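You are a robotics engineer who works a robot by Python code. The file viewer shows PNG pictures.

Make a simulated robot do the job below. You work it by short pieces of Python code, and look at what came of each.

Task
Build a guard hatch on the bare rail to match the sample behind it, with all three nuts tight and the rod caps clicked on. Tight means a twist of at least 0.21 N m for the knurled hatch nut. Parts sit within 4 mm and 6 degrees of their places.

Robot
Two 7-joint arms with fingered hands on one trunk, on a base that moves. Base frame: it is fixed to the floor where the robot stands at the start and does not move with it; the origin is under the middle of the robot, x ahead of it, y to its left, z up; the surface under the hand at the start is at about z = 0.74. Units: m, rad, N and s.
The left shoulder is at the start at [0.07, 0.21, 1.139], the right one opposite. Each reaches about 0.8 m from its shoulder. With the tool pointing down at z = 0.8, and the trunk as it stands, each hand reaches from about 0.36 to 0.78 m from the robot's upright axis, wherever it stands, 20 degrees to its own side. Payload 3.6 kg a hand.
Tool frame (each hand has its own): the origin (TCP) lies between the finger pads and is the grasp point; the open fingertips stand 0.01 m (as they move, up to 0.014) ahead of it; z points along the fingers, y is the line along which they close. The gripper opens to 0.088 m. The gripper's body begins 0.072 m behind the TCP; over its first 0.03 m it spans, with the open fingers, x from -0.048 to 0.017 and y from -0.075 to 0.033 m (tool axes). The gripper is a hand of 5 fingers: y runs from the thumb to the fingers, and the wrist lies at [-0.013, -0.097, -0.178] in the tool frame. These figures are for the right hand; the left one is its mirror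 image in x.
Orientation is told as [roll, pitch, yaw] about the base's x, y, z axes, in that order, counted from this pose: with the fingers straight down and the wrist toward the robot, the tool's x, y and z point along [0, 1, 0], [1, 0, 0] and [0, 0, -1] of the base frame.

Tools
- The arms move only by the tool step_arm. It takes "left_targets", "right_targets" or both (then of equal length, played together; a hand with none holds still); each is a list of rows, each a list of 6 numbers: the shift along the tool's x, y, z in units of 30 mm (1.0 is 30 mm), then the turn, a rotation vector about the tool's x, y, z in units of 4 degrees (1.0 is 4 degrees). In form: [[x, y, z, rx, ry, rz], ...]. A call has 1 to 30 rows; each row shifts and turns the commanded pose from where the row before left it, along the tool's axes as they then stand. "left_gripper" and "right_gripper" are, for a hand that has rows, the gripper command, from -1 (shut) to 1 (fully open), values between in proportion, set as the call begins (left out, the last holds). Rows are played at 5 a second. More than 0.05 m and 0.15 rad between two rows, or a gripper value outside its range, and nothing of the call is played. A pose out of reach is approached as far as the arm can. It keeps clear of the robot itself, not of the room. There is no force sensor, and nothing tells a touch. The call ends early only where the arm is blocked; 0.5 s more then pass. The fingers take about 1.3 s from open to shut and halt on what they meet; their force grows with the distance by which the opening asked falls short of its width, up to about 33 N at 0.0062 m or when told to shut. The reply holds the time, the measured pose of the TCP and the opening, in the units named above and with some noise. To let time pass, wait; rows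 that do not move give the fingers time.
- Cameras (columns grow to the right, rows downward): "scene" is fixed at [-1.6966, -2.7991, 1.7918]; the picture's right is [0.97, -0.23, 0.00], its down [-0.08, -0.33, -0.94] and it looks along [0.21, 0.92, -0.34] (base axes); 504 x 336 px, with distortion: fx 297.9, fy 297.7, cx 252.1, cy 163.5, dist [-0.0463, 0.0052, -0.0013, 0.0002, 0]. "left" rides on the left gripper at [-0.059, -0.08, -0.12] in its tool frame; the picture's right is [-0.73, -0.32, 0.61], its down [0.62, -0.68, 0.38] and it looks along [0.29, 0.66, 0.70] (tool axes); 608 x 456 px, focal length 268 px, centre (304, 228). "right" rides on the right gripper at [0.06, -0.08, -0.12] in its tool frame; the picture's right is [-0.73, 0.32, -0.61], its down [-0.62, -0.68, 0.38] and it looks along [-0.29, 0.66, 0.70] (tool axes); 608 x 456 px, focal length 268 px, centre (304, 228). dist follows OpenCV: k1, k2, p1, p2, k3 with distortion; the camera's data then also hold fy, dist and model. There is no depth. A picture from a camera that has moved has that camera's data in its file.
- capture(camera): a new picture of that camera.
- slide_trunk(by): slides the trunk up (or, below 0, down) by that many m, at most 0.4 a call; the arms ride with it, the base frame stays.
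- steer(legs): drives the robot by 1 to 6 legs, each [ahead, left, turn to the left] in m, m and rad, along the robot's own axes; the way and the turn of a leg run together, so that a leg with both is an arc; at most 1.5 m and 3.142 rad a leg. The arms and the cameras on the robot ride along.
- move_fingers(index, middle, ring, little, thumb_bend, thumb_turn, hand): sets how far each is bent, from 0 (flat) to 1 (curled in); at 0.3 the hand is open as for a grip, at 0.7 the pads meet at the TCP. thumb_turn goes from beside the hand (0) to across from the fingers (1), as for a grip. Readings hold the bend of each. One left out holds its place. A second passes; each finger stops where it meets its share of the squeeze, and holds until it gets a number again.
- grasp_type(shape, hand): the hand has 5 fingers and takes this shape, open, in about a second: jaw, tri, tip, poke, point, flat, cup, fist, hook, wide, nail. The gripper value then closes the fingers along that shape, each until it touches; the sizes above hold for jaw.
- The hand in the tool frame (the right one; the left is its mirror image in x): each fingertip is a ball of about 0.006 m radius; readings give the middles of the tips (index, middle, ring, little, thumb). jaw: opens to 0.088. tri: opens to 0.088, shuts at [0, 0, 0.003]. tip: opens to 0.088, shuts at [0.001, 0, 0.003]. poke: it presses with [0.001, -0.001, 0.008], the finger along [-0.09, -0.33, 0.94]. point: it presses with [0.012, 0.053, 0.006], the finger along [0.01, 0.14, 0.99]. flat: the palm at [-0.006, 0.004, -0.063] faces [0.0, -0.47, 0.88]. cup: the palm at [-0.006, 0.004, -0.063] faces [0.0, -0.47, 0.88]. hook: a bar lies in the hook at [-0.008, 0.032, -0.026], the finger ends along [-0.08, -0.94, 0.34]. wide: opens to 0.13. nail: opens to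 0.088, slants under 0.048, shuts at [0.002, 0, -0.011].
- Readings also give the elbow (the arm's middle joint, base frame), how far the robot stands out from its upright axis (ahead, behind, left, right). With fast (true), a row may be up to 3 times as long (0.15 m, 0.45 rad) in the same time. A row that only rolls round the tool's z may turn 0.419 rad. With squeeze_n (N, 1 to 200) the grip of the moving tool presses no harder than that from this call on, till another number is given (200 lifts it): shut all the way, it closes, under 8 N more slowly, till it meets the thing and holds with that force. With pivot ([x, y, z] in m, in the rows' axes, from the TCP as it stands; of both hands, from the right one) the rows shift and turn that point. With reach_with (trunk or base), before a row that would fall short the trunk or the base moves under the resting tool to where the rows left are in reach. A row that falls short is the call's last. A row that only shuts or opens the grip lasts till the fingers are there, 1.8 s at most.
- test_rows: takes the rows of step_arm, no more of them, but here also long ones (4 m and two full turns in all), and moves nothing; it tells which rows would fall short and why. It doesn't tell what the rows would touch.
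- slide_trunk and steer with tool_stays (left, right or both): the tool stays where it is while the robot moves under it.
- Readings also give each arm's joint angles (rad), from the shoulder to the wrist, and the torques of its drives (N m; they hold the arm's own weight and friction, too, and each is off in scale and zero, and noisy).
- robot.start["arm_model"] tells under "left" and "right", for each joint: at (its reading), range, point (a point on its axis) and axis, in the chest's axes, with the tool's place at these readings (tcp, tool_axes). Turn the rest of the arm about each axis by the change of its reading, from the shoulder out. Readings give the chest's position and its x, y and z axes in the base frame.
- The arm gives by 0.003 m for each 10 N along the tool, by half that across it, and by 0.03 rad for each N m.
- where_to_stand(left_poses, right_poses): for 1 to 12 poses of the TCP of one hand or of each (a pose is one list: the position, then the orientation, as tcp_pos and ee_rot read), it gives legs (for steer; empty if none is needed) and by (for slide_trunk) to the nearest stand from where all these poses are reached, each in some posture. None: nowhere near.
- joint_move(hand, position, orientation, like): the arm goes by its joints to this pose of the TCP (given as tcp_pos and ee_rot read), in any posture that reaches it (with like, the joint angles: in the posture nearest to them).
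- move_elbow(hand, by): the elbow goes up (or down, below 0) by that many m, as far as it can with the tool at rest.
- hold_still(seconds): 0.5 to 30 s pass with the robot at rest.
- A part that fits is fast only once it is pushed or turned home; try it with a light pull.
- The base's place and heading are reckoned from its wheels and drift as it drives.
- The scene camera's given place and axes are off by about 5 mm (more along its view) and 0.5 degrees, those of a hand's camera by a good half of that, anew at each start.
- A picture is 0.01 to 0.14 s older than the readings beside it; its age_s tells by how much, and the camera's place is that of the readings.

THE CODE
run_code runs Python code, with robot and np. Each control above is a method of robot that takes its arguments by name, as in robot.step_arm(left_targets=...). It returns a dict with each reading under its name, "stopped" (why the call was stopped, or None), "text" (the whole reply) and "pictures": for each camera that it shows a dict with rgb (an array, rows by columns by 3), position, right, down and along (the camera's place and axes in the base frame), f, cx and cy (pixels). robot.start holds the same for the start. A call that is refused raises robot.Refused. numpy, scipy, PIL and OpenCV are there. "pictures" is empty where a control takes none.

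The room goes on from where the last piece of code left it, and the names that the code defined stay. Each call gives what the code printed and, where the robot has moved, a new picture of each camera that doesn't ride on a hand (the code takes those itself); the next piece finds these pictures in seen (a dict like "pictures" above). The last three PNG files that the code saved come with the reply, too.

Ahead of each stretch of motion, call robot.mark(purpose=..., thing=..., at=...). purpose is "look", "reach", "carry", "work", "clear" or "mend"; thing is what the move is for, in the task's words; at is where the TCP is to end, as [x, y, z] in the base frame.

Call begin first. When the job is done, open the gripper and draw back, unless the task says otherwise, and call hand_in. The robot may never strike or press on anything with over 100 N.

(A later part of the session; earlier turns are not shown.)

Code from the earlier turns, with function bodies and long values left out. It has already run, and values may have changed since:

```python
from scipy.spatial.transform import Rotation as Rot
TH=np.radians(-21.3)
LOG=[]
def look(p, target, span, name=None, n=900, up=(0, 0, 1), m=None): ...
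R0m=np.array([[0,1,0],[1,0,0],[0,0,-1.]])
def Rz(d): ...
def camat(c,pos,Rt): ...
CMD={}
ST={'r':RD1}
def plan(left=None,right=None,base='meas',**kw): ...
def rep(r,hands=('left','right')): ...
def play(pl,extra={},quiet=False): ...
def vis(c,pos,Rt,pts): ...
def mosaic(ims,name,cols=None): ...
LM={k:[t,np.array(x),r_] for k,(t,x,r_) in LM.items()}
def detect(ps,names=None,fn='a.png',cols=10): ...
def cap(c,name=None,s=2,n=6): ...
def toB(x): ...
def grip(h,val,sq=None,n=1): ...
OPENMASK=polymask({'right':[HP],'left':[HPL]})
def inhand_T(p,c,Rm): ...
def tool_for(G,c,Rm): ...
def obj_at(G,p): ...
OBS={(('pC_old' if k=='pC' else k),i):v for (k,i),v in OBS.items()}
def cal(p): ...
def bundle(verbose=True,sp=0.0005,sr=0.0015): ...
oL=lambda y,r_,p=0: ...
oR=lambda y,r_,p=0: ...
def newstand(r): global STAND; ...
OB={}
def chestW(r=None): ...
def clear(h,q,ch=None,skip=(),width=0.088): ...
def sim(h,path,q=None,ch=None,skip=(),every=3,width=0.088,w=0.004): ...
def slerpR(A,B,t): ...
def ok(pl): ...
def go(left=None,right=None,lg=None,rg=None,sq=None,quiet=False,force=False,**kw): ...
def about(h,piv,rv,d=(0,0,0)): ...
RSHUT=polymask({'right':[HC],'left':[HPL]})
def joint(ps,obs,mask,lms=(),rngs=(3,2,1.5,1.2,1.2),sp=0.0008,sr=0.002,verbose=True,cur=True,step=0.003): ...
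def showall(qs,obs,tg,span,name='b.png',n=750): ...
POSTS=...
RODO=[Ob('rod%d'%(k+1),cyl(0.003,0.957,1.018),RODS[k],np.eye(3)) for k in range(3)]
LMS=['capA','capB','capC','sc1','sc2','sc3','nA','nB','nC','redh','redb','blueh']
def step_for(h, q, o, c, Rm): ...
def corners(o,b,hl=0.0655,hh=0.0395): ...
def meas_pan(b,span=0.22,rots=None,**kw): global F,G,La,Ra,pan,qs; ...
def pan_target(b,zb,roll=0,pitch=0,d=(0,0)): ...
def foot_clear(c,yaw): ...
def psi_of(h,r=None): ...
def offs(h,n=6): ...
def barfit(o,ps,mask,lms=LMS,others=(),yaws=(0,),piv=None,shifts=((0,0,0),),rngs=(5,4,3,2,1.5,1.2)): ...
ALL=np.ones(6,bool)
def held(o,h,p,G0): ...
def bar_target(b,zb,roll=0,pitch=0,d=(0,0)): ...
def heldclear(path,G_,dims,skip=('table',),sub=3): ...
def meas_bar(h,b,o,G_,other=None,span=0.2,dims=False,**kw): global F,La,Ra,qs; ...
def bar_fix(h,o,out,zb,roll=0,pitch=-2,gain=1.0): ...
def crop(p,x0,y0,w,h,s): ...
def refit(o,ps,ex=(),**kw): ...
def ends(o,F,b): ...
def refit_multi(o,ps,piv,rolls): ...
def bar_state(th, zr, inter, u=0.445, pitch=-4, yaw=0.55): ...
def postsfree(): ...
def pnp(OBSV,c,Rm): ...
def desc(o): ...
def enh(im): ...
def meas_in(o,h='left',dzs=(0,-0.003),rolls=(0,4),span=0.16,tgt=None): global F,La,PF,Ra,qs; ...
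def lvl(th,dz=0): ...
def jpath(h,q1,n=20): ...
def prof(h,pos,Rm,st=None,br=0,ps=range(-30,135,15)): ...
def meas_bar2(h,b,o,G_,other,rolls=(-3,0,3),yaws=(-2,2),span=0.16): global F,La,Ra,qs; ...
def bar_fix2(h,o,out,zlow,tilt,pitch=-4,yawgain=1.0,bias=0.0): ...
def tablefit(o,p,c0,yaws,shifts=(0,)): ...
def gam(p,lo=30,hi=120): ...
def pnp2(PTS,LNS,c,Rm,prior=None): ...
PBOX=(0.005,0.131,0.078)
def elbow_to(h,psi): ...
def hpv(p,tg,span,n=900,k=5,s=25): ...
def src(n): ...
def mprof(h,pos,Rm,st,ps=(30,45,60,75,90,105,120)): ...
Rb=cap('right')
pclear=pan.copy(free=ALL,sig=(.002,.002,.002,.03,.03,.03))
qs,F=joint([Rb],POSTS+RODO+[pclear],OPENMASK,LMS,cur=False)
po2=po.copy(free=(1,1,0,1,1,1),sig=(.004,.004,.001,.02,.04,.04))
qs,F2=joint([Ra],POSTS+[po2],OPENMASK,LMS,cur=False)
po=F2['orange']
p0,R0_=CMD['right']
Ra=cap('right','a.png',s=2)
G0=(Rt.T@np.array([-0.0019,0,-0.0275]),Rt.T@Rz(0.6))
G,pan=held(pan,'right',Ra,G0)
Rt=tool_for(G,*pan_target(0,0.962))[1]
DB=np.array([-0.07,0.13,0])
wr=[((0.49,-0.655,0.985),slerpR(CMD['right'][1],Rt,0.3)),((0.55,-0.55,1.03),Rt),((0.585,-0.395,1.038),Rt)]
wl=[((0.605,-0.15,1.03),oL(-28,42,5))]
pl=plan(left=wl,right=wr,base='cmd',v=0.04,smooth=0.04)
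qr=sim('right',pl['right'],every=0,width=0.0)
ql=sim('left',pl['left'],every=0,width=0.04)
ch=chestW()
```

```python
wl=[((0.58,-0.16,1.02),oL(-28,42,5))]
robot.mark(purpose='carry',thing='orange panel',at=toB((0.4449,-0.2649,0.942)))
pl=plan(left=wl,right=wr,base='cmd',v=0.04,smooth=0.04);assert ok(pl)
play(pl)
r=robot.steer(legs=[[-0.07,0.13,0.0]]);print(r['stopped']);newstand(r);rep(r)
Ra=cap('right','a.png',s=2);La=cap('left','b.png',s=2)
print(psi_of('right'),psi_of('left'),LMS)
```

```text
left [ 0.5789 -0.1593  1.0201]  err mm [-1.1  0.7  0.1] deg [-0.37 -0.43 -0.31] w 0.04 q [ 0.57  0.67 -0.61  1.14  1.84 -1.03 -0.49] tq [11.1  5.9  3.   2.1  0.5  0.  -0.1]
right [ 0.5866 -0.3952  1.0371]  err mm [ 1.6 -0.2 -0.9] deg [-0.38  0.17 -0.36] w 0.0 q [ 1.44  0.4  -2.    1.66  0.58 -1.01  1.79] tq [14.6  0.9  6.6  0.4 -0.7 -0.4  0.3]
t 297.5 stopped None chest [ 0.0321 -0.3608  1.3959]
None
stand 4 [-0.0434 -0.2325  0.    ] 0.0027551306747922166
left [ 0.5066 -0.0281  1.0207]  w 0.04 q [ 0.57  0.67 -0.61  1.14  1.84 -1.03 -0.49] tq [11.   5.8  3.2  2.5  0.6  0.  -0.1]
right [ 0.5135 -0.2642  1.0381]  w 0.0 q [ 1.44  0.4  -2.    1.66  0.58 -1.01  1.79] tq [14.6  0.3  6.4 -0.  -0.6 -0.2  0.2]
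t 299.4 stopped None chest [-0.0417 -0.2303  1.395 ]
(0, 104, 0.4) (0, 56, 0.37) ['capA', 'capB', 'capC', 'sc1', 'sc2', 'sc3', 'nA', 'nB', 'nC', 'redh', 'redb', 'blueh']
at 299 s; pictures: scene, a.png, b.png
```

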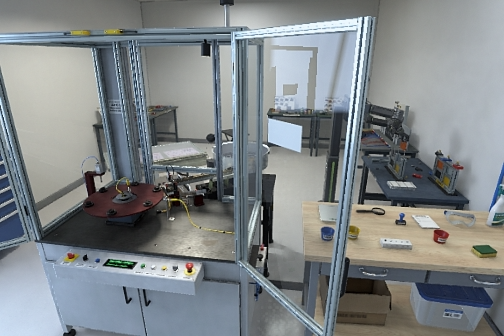

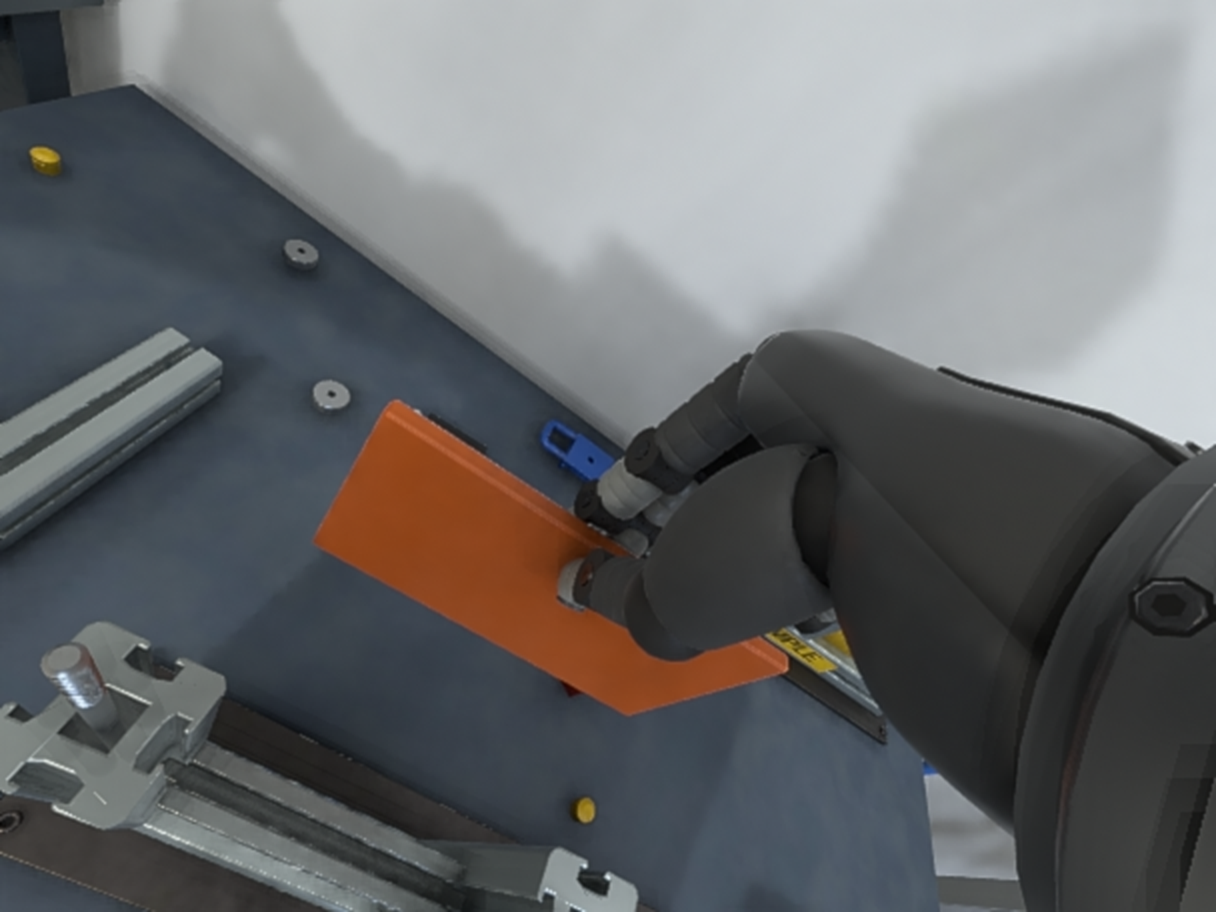

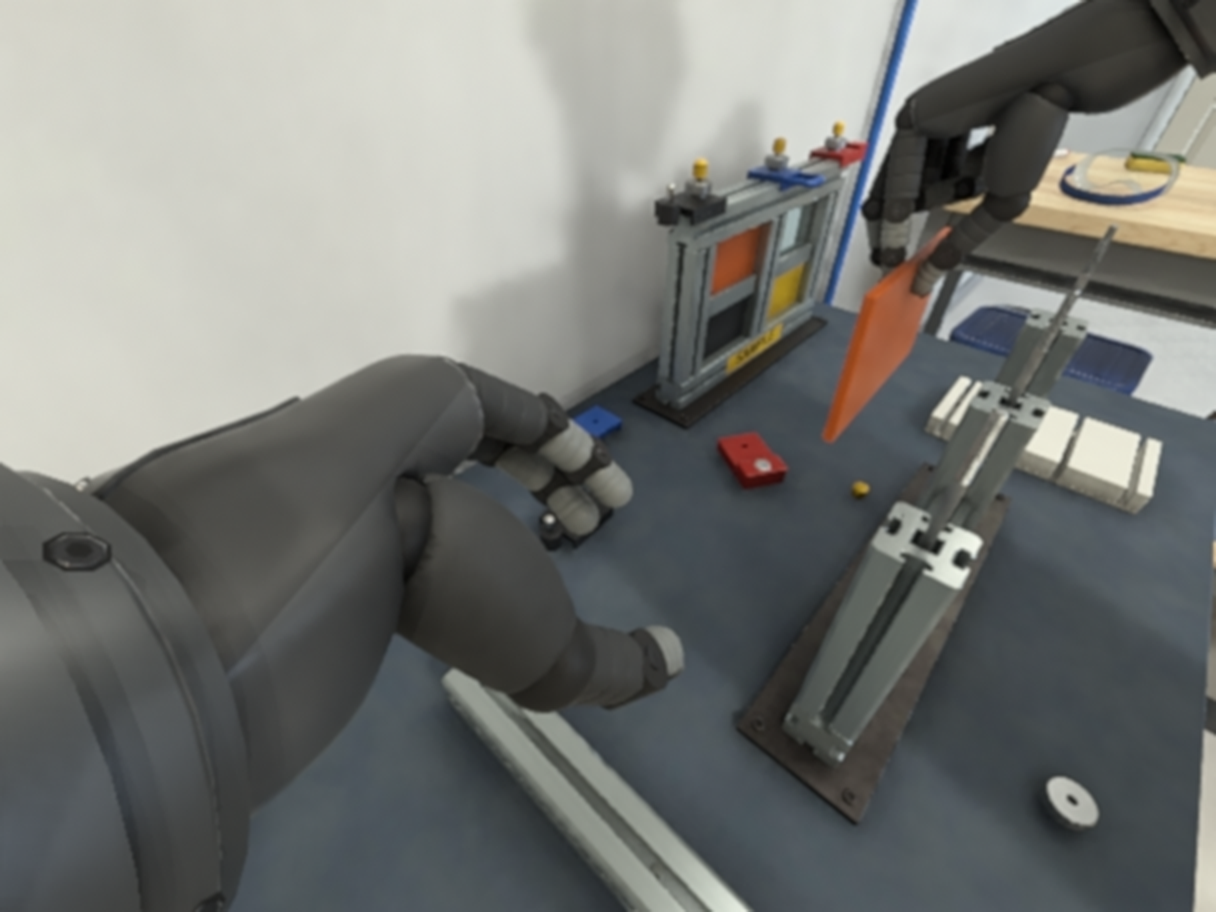

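```python
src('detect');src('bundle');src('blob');print(LM)
detect([Ra,La])
```

```text
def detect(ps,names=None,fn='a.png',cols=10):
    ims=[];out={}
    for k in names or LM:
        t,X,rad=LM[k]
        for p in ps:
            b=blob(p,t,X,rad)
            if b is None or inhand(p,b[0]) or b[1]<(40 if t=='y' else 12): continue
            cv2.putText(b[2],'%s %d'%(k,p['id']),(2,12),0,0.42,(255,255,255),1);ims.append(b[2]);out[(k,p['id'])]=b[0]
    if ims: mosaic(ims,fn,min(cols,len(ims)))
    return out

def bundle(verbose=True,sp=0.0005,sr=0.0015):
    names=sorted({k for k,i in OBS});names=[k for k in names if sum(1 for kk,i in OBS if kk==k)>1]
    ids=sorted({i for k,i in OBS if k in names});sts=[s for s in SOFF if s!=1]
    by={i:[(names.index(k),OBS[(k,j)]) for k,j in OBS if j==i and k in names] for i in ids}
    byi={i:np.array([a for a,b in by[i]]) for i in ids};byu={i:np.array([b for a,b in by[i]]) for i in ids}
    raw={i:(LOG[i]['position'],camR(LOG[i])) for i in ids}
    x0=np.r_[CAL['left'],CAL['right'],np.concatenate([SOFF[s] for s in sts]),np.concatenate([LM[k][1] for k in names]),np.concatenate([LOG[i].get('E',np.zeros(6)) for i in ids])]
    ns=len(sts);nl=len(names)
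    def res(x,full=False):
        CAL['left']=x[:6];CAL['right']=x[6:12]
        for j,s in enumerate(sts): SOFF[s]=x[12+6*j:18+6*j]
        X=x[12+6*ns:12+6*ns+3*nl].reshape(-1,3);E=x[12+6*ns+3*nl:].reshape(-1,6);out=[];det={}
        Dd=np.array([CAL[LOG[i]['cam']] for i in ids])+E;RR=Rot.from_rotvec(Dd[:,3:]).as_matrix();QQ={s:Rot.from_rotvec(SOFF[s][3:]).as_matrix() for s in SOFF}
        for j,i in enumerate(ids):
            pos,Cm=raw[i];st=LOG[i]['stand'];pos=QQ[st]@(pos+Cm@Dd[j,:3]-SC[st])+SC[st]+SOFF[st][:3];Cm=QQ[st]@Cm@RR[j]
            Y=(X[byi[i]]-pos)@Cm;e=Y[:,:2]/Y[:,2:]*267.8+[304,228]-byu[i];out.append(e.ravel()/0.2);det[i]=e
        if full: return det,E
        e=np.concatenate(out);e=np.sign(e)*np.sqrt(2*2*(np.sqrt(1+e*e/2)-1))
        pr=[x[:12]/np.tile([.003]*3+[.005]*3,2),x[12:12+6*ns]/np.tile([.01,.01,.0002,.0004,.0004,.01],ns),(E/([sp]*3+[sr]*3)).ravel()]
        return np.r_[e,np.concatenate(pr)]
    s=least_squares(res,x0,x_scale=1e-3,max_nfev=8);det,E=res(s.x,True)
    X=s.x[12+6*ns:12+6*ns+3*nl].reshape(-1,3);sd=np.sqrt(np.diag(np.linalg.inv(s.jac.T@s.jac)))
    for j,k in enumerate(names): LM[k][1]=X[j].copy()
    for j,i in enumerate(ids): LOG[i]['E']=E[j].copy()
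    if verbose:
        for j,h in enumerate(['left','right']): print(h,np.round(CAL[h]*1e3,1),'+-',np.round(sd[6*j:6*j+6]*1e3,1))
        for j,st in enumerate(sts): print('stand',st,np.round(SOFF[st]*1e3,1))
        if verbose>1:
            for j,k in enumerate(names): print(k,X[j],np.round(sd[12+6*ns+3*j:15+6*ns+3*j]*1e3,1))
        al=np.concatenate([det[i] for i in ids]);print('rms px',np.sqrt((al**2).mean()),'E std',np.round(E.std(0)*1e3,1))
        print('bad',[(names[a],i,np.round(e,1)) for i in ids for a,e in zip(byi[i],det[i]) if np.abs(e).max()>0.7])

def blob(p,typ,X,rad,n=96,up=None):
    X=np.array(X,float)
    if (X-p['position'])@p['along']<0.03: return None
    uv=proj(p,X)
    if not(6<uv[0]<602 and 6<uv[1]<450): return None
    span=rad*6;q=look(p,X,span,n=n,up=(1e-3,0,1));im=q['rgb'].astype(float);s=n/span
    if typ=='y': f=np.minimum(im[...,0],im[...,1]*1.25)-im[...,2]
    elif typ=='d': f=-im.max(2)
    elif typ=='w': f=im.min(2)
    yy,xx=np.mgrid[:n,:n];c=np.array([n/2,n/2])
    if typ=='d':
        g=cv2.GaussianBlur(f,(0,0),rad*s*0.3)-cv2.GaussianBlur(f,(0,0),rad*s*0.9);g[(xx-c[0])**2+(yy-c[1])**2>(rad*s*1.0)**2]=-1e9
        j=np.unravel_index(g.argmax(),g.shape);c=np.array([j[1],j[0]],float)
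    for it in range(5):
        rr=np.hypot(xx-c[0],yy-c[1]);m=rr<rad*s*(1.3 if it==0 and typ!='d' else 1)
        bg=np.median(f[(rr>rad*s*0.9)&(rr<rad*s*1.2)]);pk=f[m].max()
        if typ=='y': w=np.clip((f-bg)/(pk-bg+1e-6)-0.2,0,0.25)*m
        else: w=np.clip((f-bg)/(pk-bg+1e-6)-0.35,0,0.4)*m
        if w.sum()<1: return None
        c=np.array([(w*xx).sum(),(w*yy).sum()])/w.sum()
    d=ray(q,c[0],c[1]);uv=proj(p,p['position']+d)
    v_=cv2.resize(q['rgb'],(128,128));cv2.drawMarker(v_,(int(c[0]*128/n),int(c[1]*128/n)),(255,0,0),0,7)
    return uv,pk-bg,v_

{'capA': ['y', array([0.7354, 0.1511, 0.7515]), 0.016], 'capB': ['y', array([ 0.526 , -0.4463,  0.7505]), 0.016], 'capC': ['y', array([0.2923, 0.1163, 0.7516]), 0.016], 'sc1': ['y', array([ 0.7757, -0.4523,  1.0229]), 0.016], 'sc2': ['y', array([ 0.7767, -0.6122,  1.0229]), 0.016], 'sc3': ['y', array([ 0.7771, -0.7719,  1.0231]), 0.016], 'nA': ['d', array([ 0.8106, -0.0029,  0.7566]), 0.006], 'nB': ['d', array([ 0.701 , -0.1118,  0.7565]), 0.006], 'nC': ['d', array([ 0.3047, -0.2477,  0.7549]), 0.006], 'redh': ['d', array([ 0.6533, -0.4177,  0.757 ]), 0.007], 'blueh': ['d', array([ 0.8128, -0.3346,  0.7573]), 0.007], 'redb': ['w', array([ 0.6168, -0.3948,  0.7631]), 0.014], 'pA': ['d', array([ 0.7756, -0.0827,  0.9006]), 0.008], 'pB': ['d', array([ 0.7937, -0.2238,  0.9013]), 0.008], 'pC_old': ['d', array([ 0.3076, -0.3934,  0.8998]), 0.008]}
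at 299 s; pictures: a.png
```

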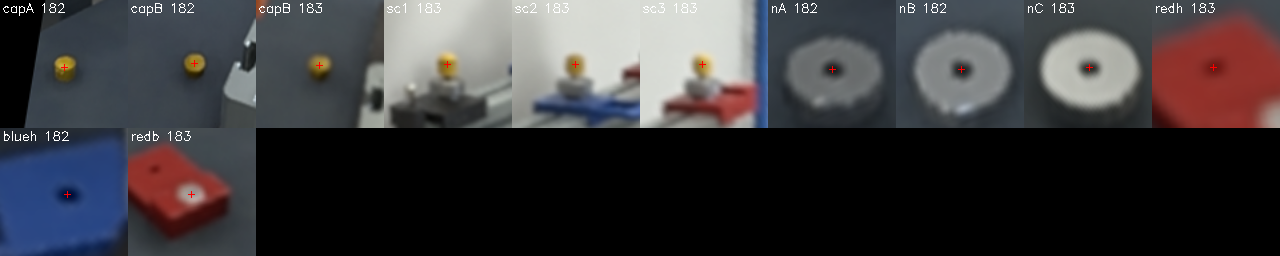

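```python
OBS.update(detect([Ra,La],LMS));bundle()
meas_pan(0,span=0.3)
print(G[0],Rot.from_matrix(R0m@G[1]).as_euler('xyz',degrees=True))
tg=tool_for(G,*pan_target(0,0.962));print(tg[0]);prof('right',*tg)
```

```text
left [ 2.4 -3.1 -1.9  0.1  0.6  4.6] +- [0.9 0.9 0.8 1.2 1.4 1.1]
right [ 0.8  2.7  3.6  1.  -4.7 -2. ] +- [0.6 0.9 0.8 1.  1.1 0.9]
stand 0 [-0.4 -5.2  0.  -0.   0.   4.4]
stand 2 [-0.5 -0.5 -0.1  0.   0.2 -1.7]
stand 3 [ 1.2  2.  -0.1  0.2  0.1 -0.6]
stand 4 [ 2.3  1.3  0.   0.1 -0.  -0.4]
rms px 0.09841412043839547 E std [0.2 0.2 0.3 0.9 0.9 0.8]
bad []
E mm/mrad [[-1.0, -0.2, 0.5, 1.7, -0.1, 0.6], [1.0, -0.0, 0.4, 0.2, 0.8, -0.9]] lm [(0, 'capA'), (0, 'capB'), (0, 'nA'), (0, 'nB'), (0, 'blueh'), (1, 'capB'), (1, 'sc1'), (1, 'sc2'), (1, 'sc3'), (1, 'nC'), (1, 'redh'), (1, 'redb')]
  post1 [ 0.4449 -0.1852  0.8685] rpy [0.   0.   1.09] n [199, 214]
  post2 [ 0.4458 -0.3454  0.8685] rpy [ 0.   0.  -0.9] n [87, 125]
  post3 [ 0.4473 -0.5048  0.8685] rpy [ 0.    0.   -0.22] n [0, 106]
  orange [ 0.5109 -0.2643  1.0092] rpy [0.81 2.27 2.57] dims [  5. 131.  78.] n [80, 72]
  left foot: du 61.9  gap to slot bottom 0.6  z 0.9712 | top du 65.1 gap 1.6
  right foot: du 66.9  gap to slot bottom 2.7  z 0.9693 | top du 70.0 gap 1.7
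[-0.0029 -0.0053  0.0279] [-4.1092  5.6895  2.8429]
[ 0.4475 -0.2643  1.0294]
-30:-0.07 -15:0.14 0:0.08 15:0.03 30:0.00 45:-0.00 60:0.02 75:0.06 90:0.11 105:0.20 120:0.26
at 299 s; pictures: a.png, b.png
```

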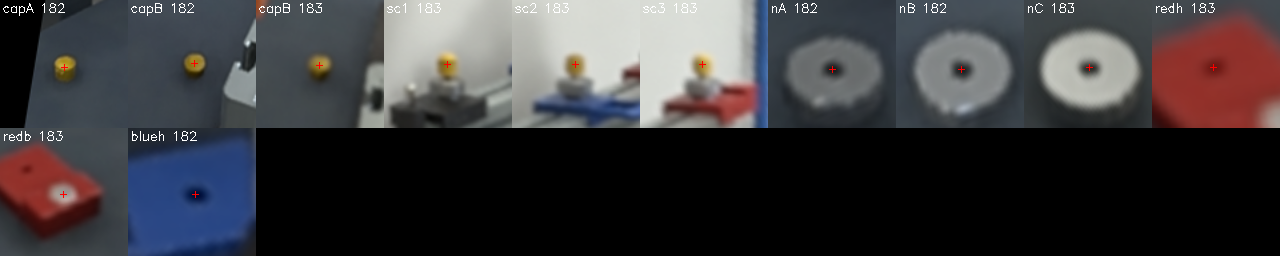

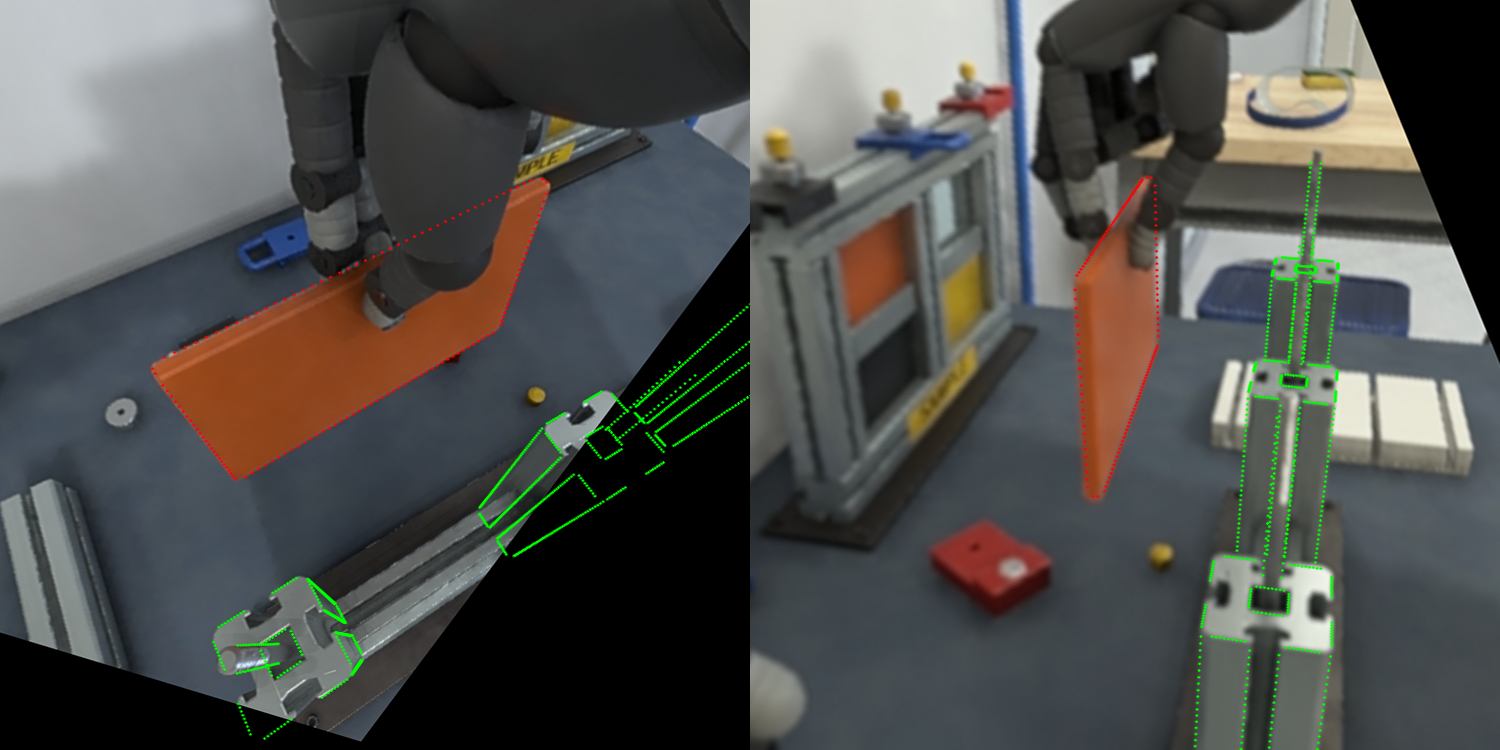

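```python
tg=tool_for(G,*pan_target(0,0.959))
go(right=[(tg[0]+[0.015,0,0.006],tg[1]),tg],v=0.025,smooth=0.01)
meas_pan(0,span=0.25);print(G[0],Rot.from_matrix(R0m@G[1]).as_euler('xyz',degrees=True),psi_of('right'))
```

```text
right [ 0.4482 -0.2661  1.0258]  err mm [ 0.6 -1.8 -0.6] deg [ 0.22 -0.36  0.13] w 0.0 q [ 1.38  0.44 -2.04  1.9   0.39 -1.24  1.98] tq [12.4  0.9  6.   1.4 -0.7 -0.5  0.3]
t 300.9 stopped None chest [-0.0404 -0.2329  1.3946]
E mm/mrad [[-0.5, -0.7, 0.5, -1.6, -2.7, -1.7], [1.2, 1.2, 0.2, 0.1, -2.0, -0.7]] lm [(0, 'capA'), (0, 'nA'), (0, 'nB'), (0, 'blueh'), (1, 'capB'), (1, 'sc1'), (1, 'sc2'), (1, 'sc3'), (1, 'nC'), (1, 'redh'), (1, 'redb')]
  post1 [ 0.4446 -0.1849  0.8685] rpy [0.   0.   1.28] n [199, 215]
  post2 [ 0.4458 -0.3452  0.8685] rpy [0.   0.   0.64] n [156, 104]
  post3 [ 0.4473 -0.5051  0.8685] rpy [0.   0.   0.45] n [127, 27]
  orange [ 0.445  -0.265   0.9976] rpy [ 1.57  0.29 -0.83] dims [  5. 131.  78.] n [78, 55]
  left foot: du 1.3  gap to slot bottom 0.7  z 0.9604 | top du 1.6 gap 2.8
  right foot: du -1.5  gap to slot bottom 2.5  z 0.9568 | top du -1.1 gap 0.4
[-0.0021 -0.0063  0.027 ] [-2.9375  6.026   1.1579] (0, 100, 0.17)
at 301 s; pictures: scene, b.png
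```

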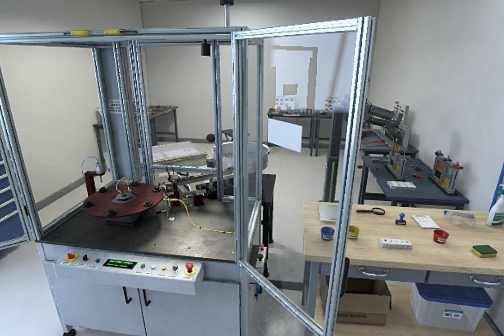

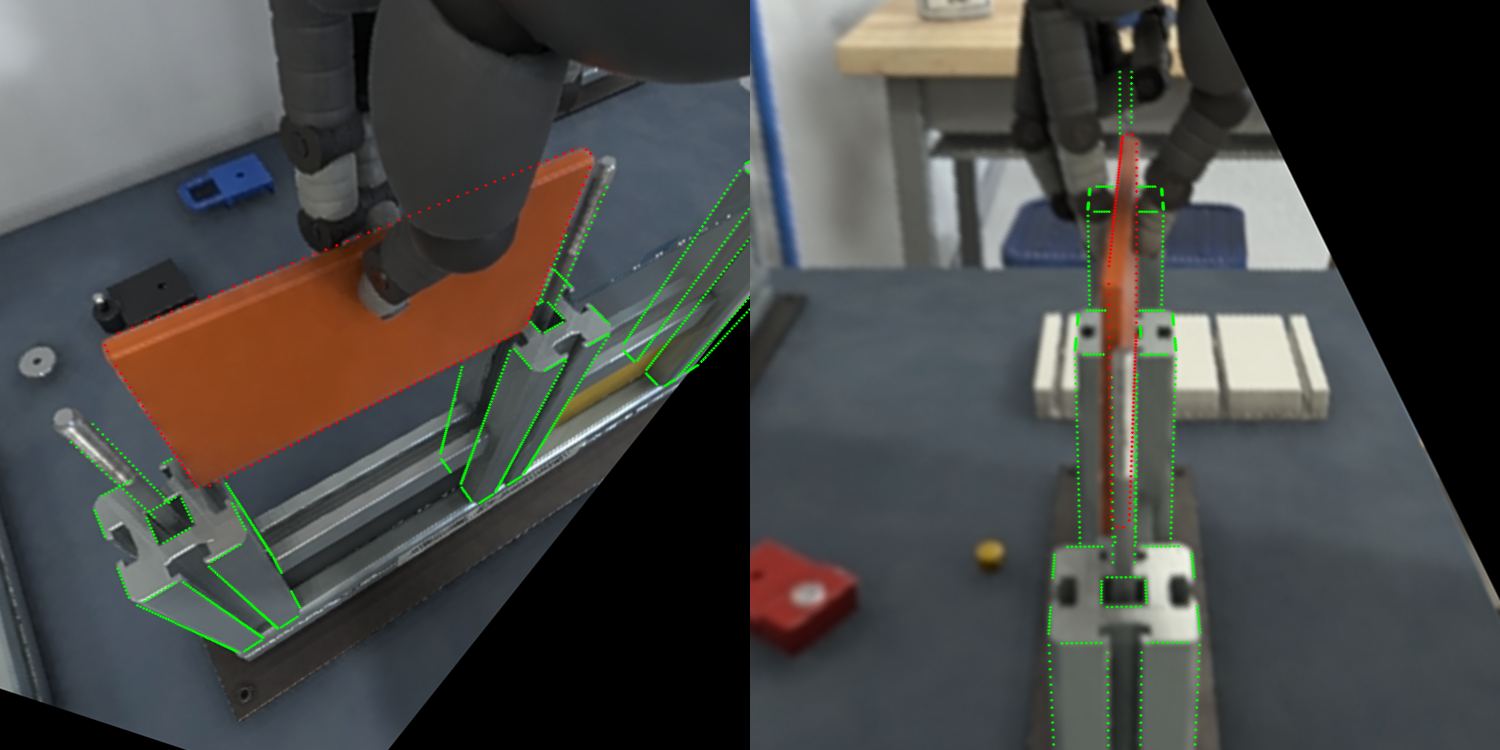

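```python
go(right=[step_for('right',qs[0],pan,*pan_target(0,0.9515))],base='cmd',n=2)
meas_pan(0,span=0.25);print(G[0],Rot.from_matrix(R0m@G[1]).as_euler('xyz',degrees=True),psi_of('right'))
```

```text
right [ 0.4486 -0.2653  1.0191]  err mm [ 1.3 -2.  -0.2] deg [ 0.31 -0.02 -0.12] w 0.0 q [ 1.37  0.42 -2.05  1.88  0.38 -1.23  1.96] tq [12.3  0.   5.9  0.8 -0.7 -0.5  0.2]
t 301.6 stopped None chest [-0.0403 -0.2326  1.3946]
E mm/mrad [[-1.6, -1.0, -0.2, -0.5, -0.9, 0.8], [1.0, 1.1, 0.3, -0.1, -1.7, -0.4]] lm [(0, 'capA'), (0, 'nA'), (0, 'nB'), (0, 'blueh'), (1, 'capB'), (1, 'sc1'), (1, 'sc2'), (1, 'sc3'), (1, 'nC'), (1, 'redh'), (1, 'redb')]
  post1 [ 0.4447 -0.1848  0.8685] rpy [0.   0.   1.03] n [191, 216]
  post2 [ 0.4458 -0.3451  0.8685] rpy [0.   0.   0.58] n [162, 104]
  post3 [ 0.4472 -0.505   0.8685] rpy [0.   0.   0.59] n [114, 19]
  orange [ 0.4454 -0.2636  0.9904] rpy [ 0.11  0.28 -0.17] dims [  5. 131.  78.] n [80, 57]
  left foot: du 0.9  gap to slot bottom 0.2  z 0.9516 | top du 1.3 gap 0.4
  right foot: du -0.3  gap to slot bottom 2.9  z 0.9513 | top du 0.1 gap 2.8
[-0.0019 -0.006   0.0276] [-3.0165  6.0948  0.7405] (0, 100, 0.17)
at 302 s; pictures: scene, b.png
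```

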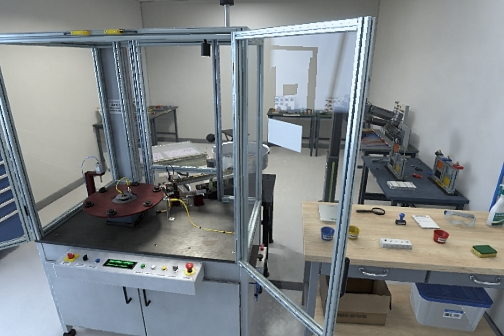

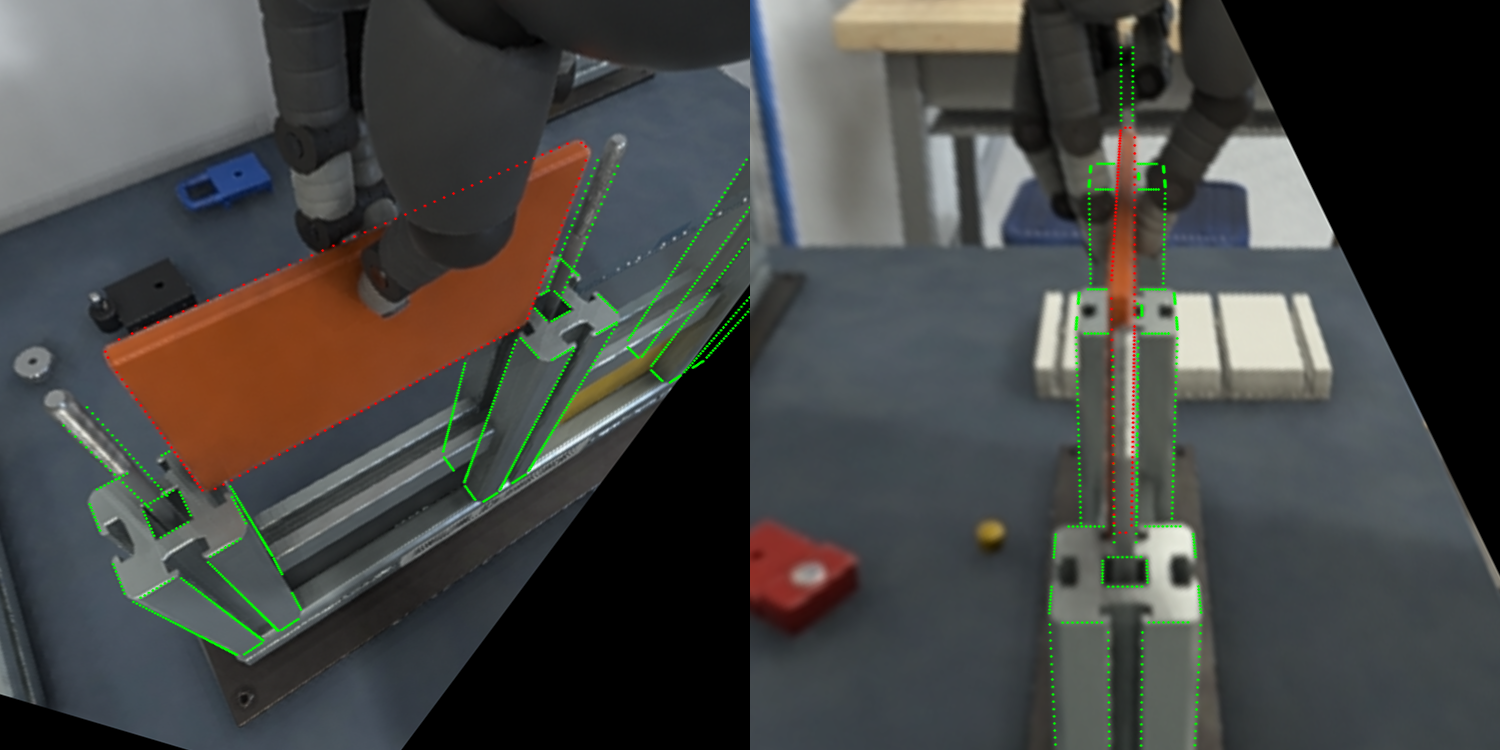

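```python
a=step_for('right',qs[0],pan,*pan_target(0,0.9505,d=(0.0002,0)))
go(right=[(a[0],a[1],0.0015),(a[0]-[0,0,0.011],a[1],0.005)],base='cmd',smooth=0,ease=False)
meas_pan(0,span=0.25);print(G[0],Rot.from_matrix(R0m@G[1]).as_euler('xyz',degrees=True),psi_of('right'))
```

```text
right [ 0.4478 -0.2634  1.0094]  err mm [0.9 1.  2.1] deg [ 0.33 -0.27  0.1 ] w 0.0 q [ 1.35  0.42 -2.05  1.86  0.34 -1.21  1.96] tq [10.4  2.4  3.4 -0.5  0.  -1.2  0.1]
t 302.8 stopped None chest [-0.0416 -0.2306  1.3954]
E mm/mrad [[-1.8, -0.6, 0.8, 0.1, -1.3, 0.7], [0.3, 0.8, 0.5, 0.6, -1.6, -1.2]] lm [(0, 'capA'), (0, 'nA'), (0, 'nB'), (0, 'blueh'), (1, 'capB'), (1, 'sc1'), (1, 'sc2'), (1, 'sc3'), (1, 'nC'), (1, 'redh'), (1, 'redb')]
  post1 [ 0.445  -0.1848  0.8685] rpy [0.   0.   1.02] n [191, 219]
  post2 [ 0.4455 -0.3448  0.8685] rpy [0.   0.   0.23] n [139, 80]
  post3 [ 0.4472 -0.5052  0.8685] rpy [0.   0.   0.33] n [85, 8]
  orange [ 0.4448 -0.2646  0.9807] rpy [-5.63 -0.24  0.24] dims [  5. 131.  78.] n [69, 45]
  left foot: du 0.3  gap to slot bottom 5.4  z 0.9355 | top du -0.1 gap -2.3
  right foot: du -0.1  gap to slot bottom -1.6  z 0.9483 | top du -0.4 gap 6.0
[-0.0043 -0.0064  0.0266] [-8.7514  6.095   0.1323] (0, 100, 0.2)
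at 303 s; pictures: scene, b.png
```

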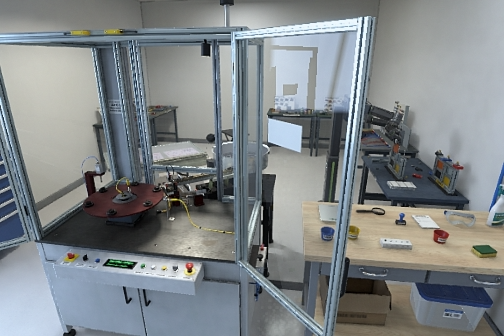

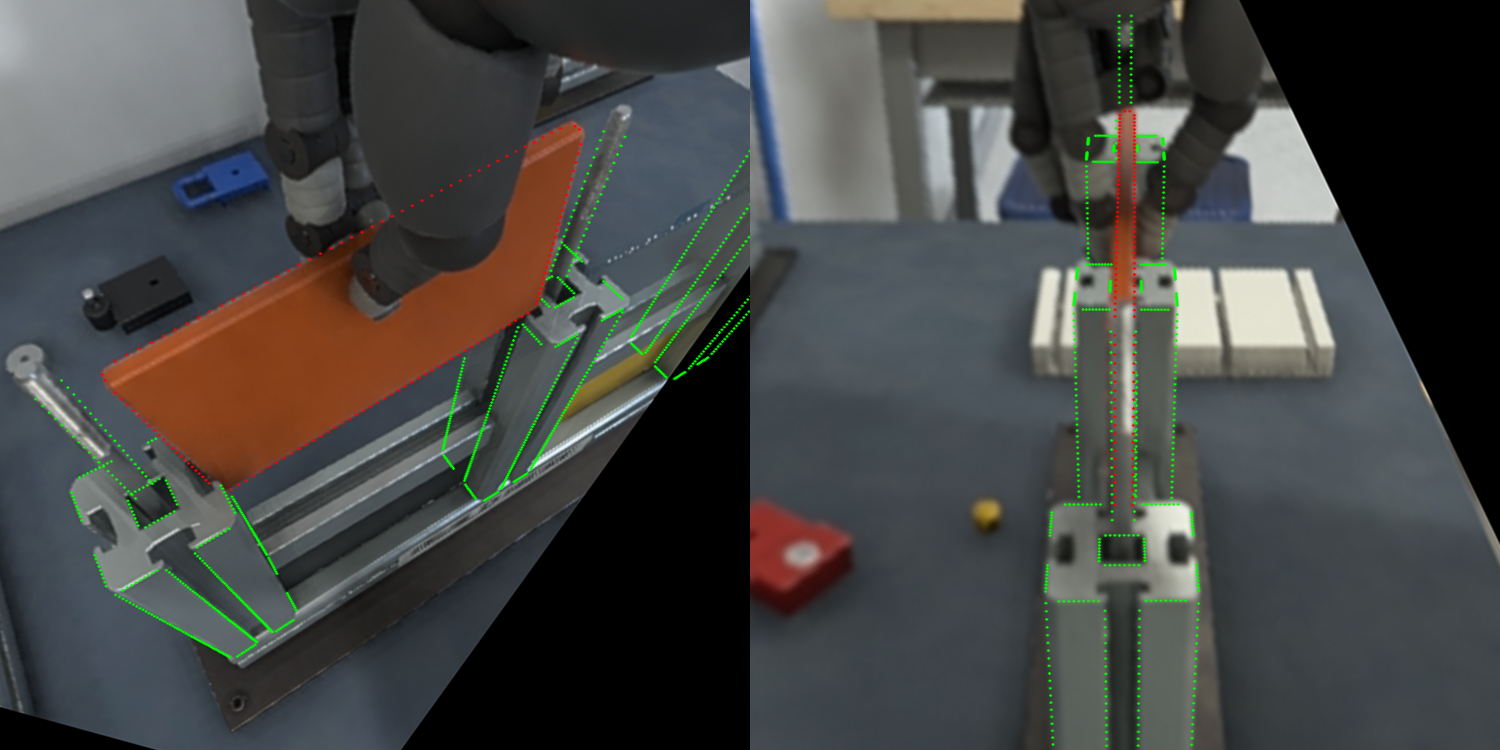

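```python
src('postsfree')
qs2,F2=joint([Ra,La],postsfree()+RODO+[pan],RSHUT,LMS)
for k in ('post1','post2'):
    o=F2[k];print(k,(o.c+o.R@[0,0,0.08]).round(4))
o=F2['orange'];print([(o.c+o.R@[0,s*0.0655,-0.039]).round(4) for s in (1,-1)])
prev=[cal(LOG[-4]),cal(LOG[-3])]
print([p['cam'] for p in prev])
ims=[look(Ra,(0.4458,-0.335,0.9485),0.06,n=600)['rgb'],look(prev[0],(0.4458,-0.335,0.9485),0.06,n=600)['rgb'],look(Ra,(0.4448,-0.195,0.9485),0.06,n=600)['rgb'],look(prev[0],(0.4448,-0.195,0.9485),0.06,n=600)['rgb']]
mosaic(ims,'a.png',2)
```

```text
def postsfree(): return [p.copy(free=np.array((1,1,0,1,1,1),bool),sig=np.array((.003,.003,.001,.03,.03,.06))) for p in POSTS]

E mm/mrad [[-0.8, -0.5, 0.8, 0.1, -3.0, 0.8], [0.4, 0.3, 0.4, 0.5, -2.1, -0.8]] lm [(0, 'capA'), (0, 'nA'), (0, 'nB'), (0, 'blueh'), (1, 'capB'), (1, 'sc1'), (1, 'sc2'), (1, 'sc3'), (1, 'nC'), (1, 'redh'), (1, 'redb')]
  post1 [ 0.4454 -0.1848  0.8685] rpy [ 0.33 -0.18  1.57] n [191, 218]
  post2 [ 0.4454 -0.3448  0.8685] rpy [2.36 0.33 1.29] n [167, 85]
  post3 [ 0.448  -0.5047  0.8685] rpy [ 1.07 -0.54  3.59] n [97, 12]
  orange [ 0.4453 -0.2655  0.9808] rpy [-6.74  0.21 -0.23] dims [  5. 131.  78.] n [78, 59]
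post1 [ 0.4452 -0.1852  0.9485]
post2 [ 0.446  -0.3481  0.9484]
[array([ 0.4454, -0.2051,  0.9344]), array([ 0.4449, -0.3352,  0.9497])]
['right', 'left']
at 303 s; pictures: a.png
```

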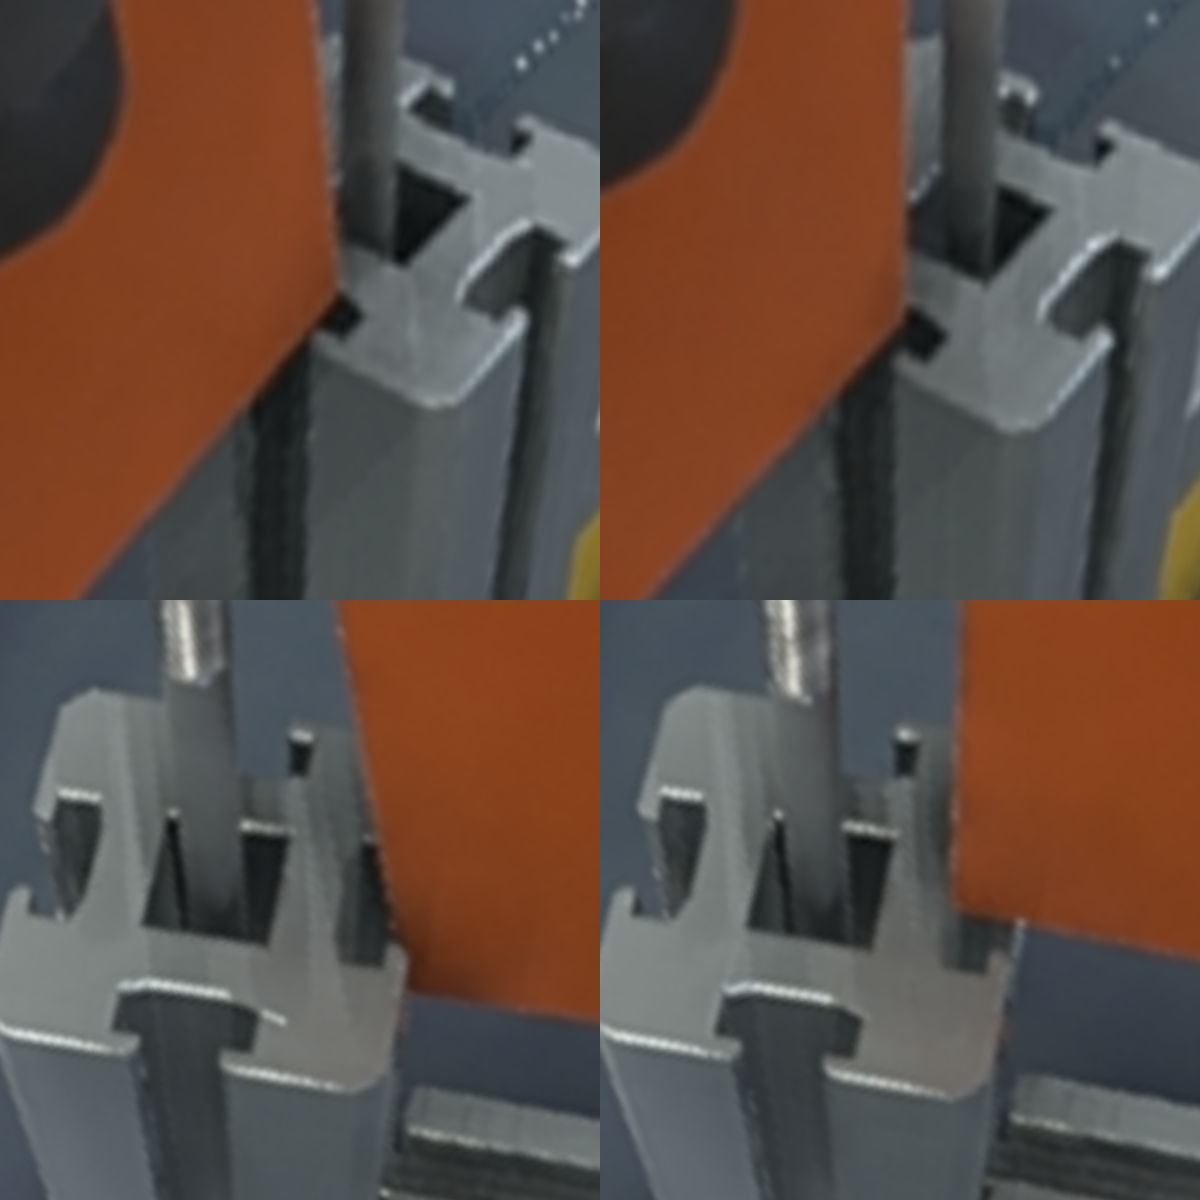

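```python
def meas_pan2(b,span=0.2):
    global Ra,La,qs,F,pan,G
    Ra=cap('right');La=cap('left');c,Rm=obj_at(G,Ra);pan=pan.copy(c=c,R=Rm,sig=(.004,.004,.004,.06,.06,.06))
    qs,F=joint([Ra,La],postsfree()+RODO+[pan],RSHUT,LMS,rngs=(5,4,3,2,1.5,1.2,1.2));pan=F[pan.name];G=inhand_T(qs[0],pan.c,pan.R)
    for s,k in((1,b),(-1,b+1)):
        o=F['post%d'%(k+1)];T_=o.c+o.R@[0,0,0.08];X=pan.c+pan.R@[0,s*0.0655,-0.039]
        print('  post top',T_.round(4),'corner',X.round(4),'du %.1f gap %.1f'%((X[0]-T_[0])*1e3,(s*(T_[1]-X[1])-0.0128)*1e3))
    showall(qs,list(F.values()),pan.c-[0,0,0.025],span)
robot.mark(purpose='mend',thing='orange panel',at=toB((0.447,-0.264,1.016)))
cr=np.array([0.4449,-0.3352,0.949])
a=about('right',cr,(3.0,0,0),(0.0004,0.001,0.004))
print(a[0]-CMD['right'][0])
go(right=[a],base='cmd',n=3)
meas_pan2(0)
```

```text
[ 0.0004 -0.0022  0.0076]
right [ 0.4485 -0.2673  1.0164]  err mm [ 1.2 -0.7  1.4] deg [-0.08 -0.23  0.21] w 0.0 q [ 1.36  0.46 -2.05  1.89  0.33 -1.18  1.98] tq [12.5  1.5  5.2  0.9 -0.3 -0.6  0.2]
t 304.0 stopped None chest [-0.04   -0.2316  1.3952]
E mm/mrad [[-0.9, 0.4, 0.9, -2.3, -1.6, 0.9], [0.6, 0.5, 0.7, 0.4, -0.7, 1.2]] lm [(0, 'capA'), (0, 'nA'), (0, 'nB'), (0, 'blueh'), (1, 'capB'), (1, 'sc1'), (1, 'sc2'), (1, 'sc3'), (1, 'nC'), (1, 'redh'), (1, 'redb')]
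  post1 [ 0.4453 -0.1845  0.8685] rpy [ 0.15 -0.26  1.32] n [222, 216]
  post2 [ 0.4465 -0.3472  0.8685] rpy [ 0.72 -0.42  0.57] n [156, 89]
  post3 [ 0.4481 -0.5066  0.8685] rpy [-0.   -0.72  3.28] n [111, 13]
  orange [ 0.4451 -0.2682  0.987 ] rpy [-2.24  0.36 -0.42] dims [  5. 131.  78.] n [81, 64]
  post top [ 0.445  -0.1847  0.9485] corner [ 0.4453 -0.2043  0.9455] du 0.3 gap 6.8
  post top [ 0.4459 -0.3482  0.9485] corner [ 0.4444 -0.3352  0.9506] du -1.6 gap 0.2
at 304 s; pictures: scene, b.png
```

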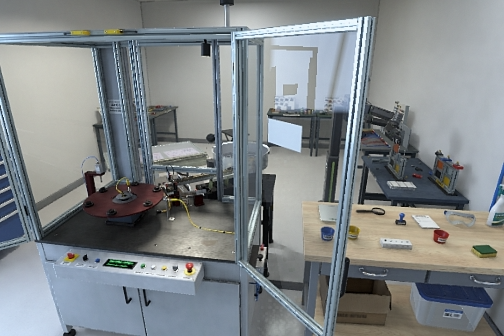

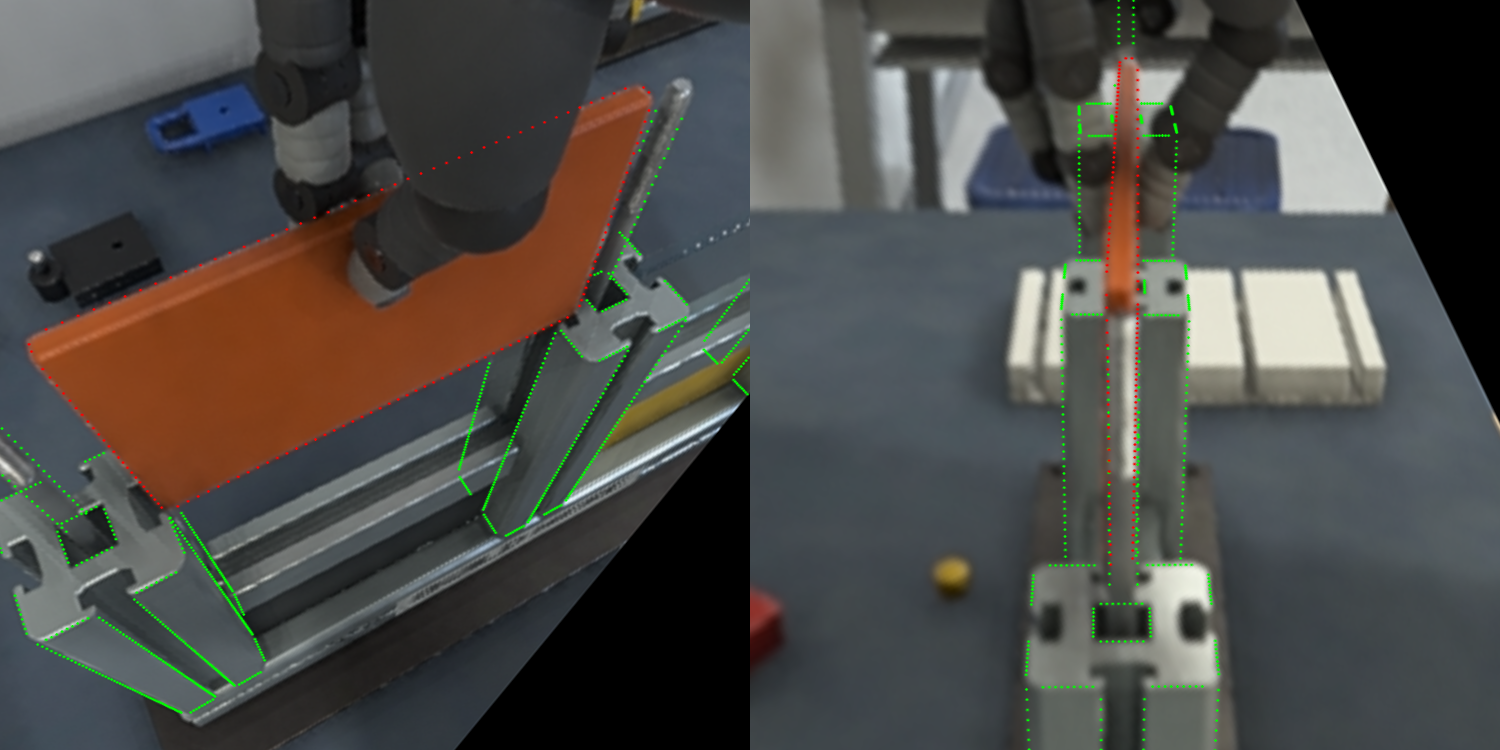

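```python
Rm=Rz(0.65)@Rot.from_euler('x',-1.8,degrees=True).as_matrix()
cr_t=np.array([0.4461,-0.3312,0.9518]);c=cr_t-Rm@[0,-0.0655,-0.039];print(c,c+Rm@[0,0.0655,-0.039])
a=step_for('right',qs[0],pan,c,Rm);print(a[0]-CMD['right'][0])
p0,R0_=CMD['right']
go(right=[(p0+[0,0.001,0.0013],R0_,0.002),(a[0],a[1],0.002)],base='cmd',smooth=0,ease=False)
meas_pan2(0)
```

```text
[ 0.4453 -0.2645  0.9887] [ 0.4446 -0.2003  0.9477]
[0.0001 0.0036 0.0017]
right [ 0.4494 -0.2648  1.0161]  err mm [ 2.  -1.7 -0.6] deg [-0.07  0.07 -0.06] w 0.0 q [ 1.35  0.45 -2.05  1.89  0.32 -1.16  1.98] tq [13.2  0.9  6.   1.  -0.6 -0.4  0.2]
t 305.2 stopped None chest [-0.0407 -0.2323  1.3955]
E mm/mrad [[-1.3, 0.3, -0.1, -0.5, -2.5, 2.3], [0.9, 0.4, 0.4, -0.2, -0.9, 0.1]] lm [(0, 'capA'), (0, 'nA'), (0, 'nB'), (0, 'blueh'), (1, 'capB'), (1, 'sc1'), (1, 'sc2'), (1, 'sc3'), (1, 'nC'), (1, 'redh'), (1, 'redb')]
  post1 [ 0.445  -0.1845  0.8685] rpy [ 0.22 -0.21  1.41] n [217, 216]
  post2 [ 0.446  -0.3445  0.8685] rpy [-0.04 -0.2   0.86] n [168, 90]
  post3 [ 0.448  -0.5059  0.8685] rpy [-0.08 -0.66  3.62] n [90, 20]
  orange [ 0.445  -0.2638  0.9874] rpy [0.45 0.27 0.7 ] dims [  5. 131.  78.] n [77, 54]
  post top [ 0.4447 -0.1849  0.9485] corner [ 0.444 -0.198  0.949] du -0.8 gap 0.4
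  post top [ 0.4457 -0.3444  0.9485] corner [ 0.4456 -0.329   0.9479] du -0.1 gap 2.6
at 305 s; pictures: scene, b.png
```

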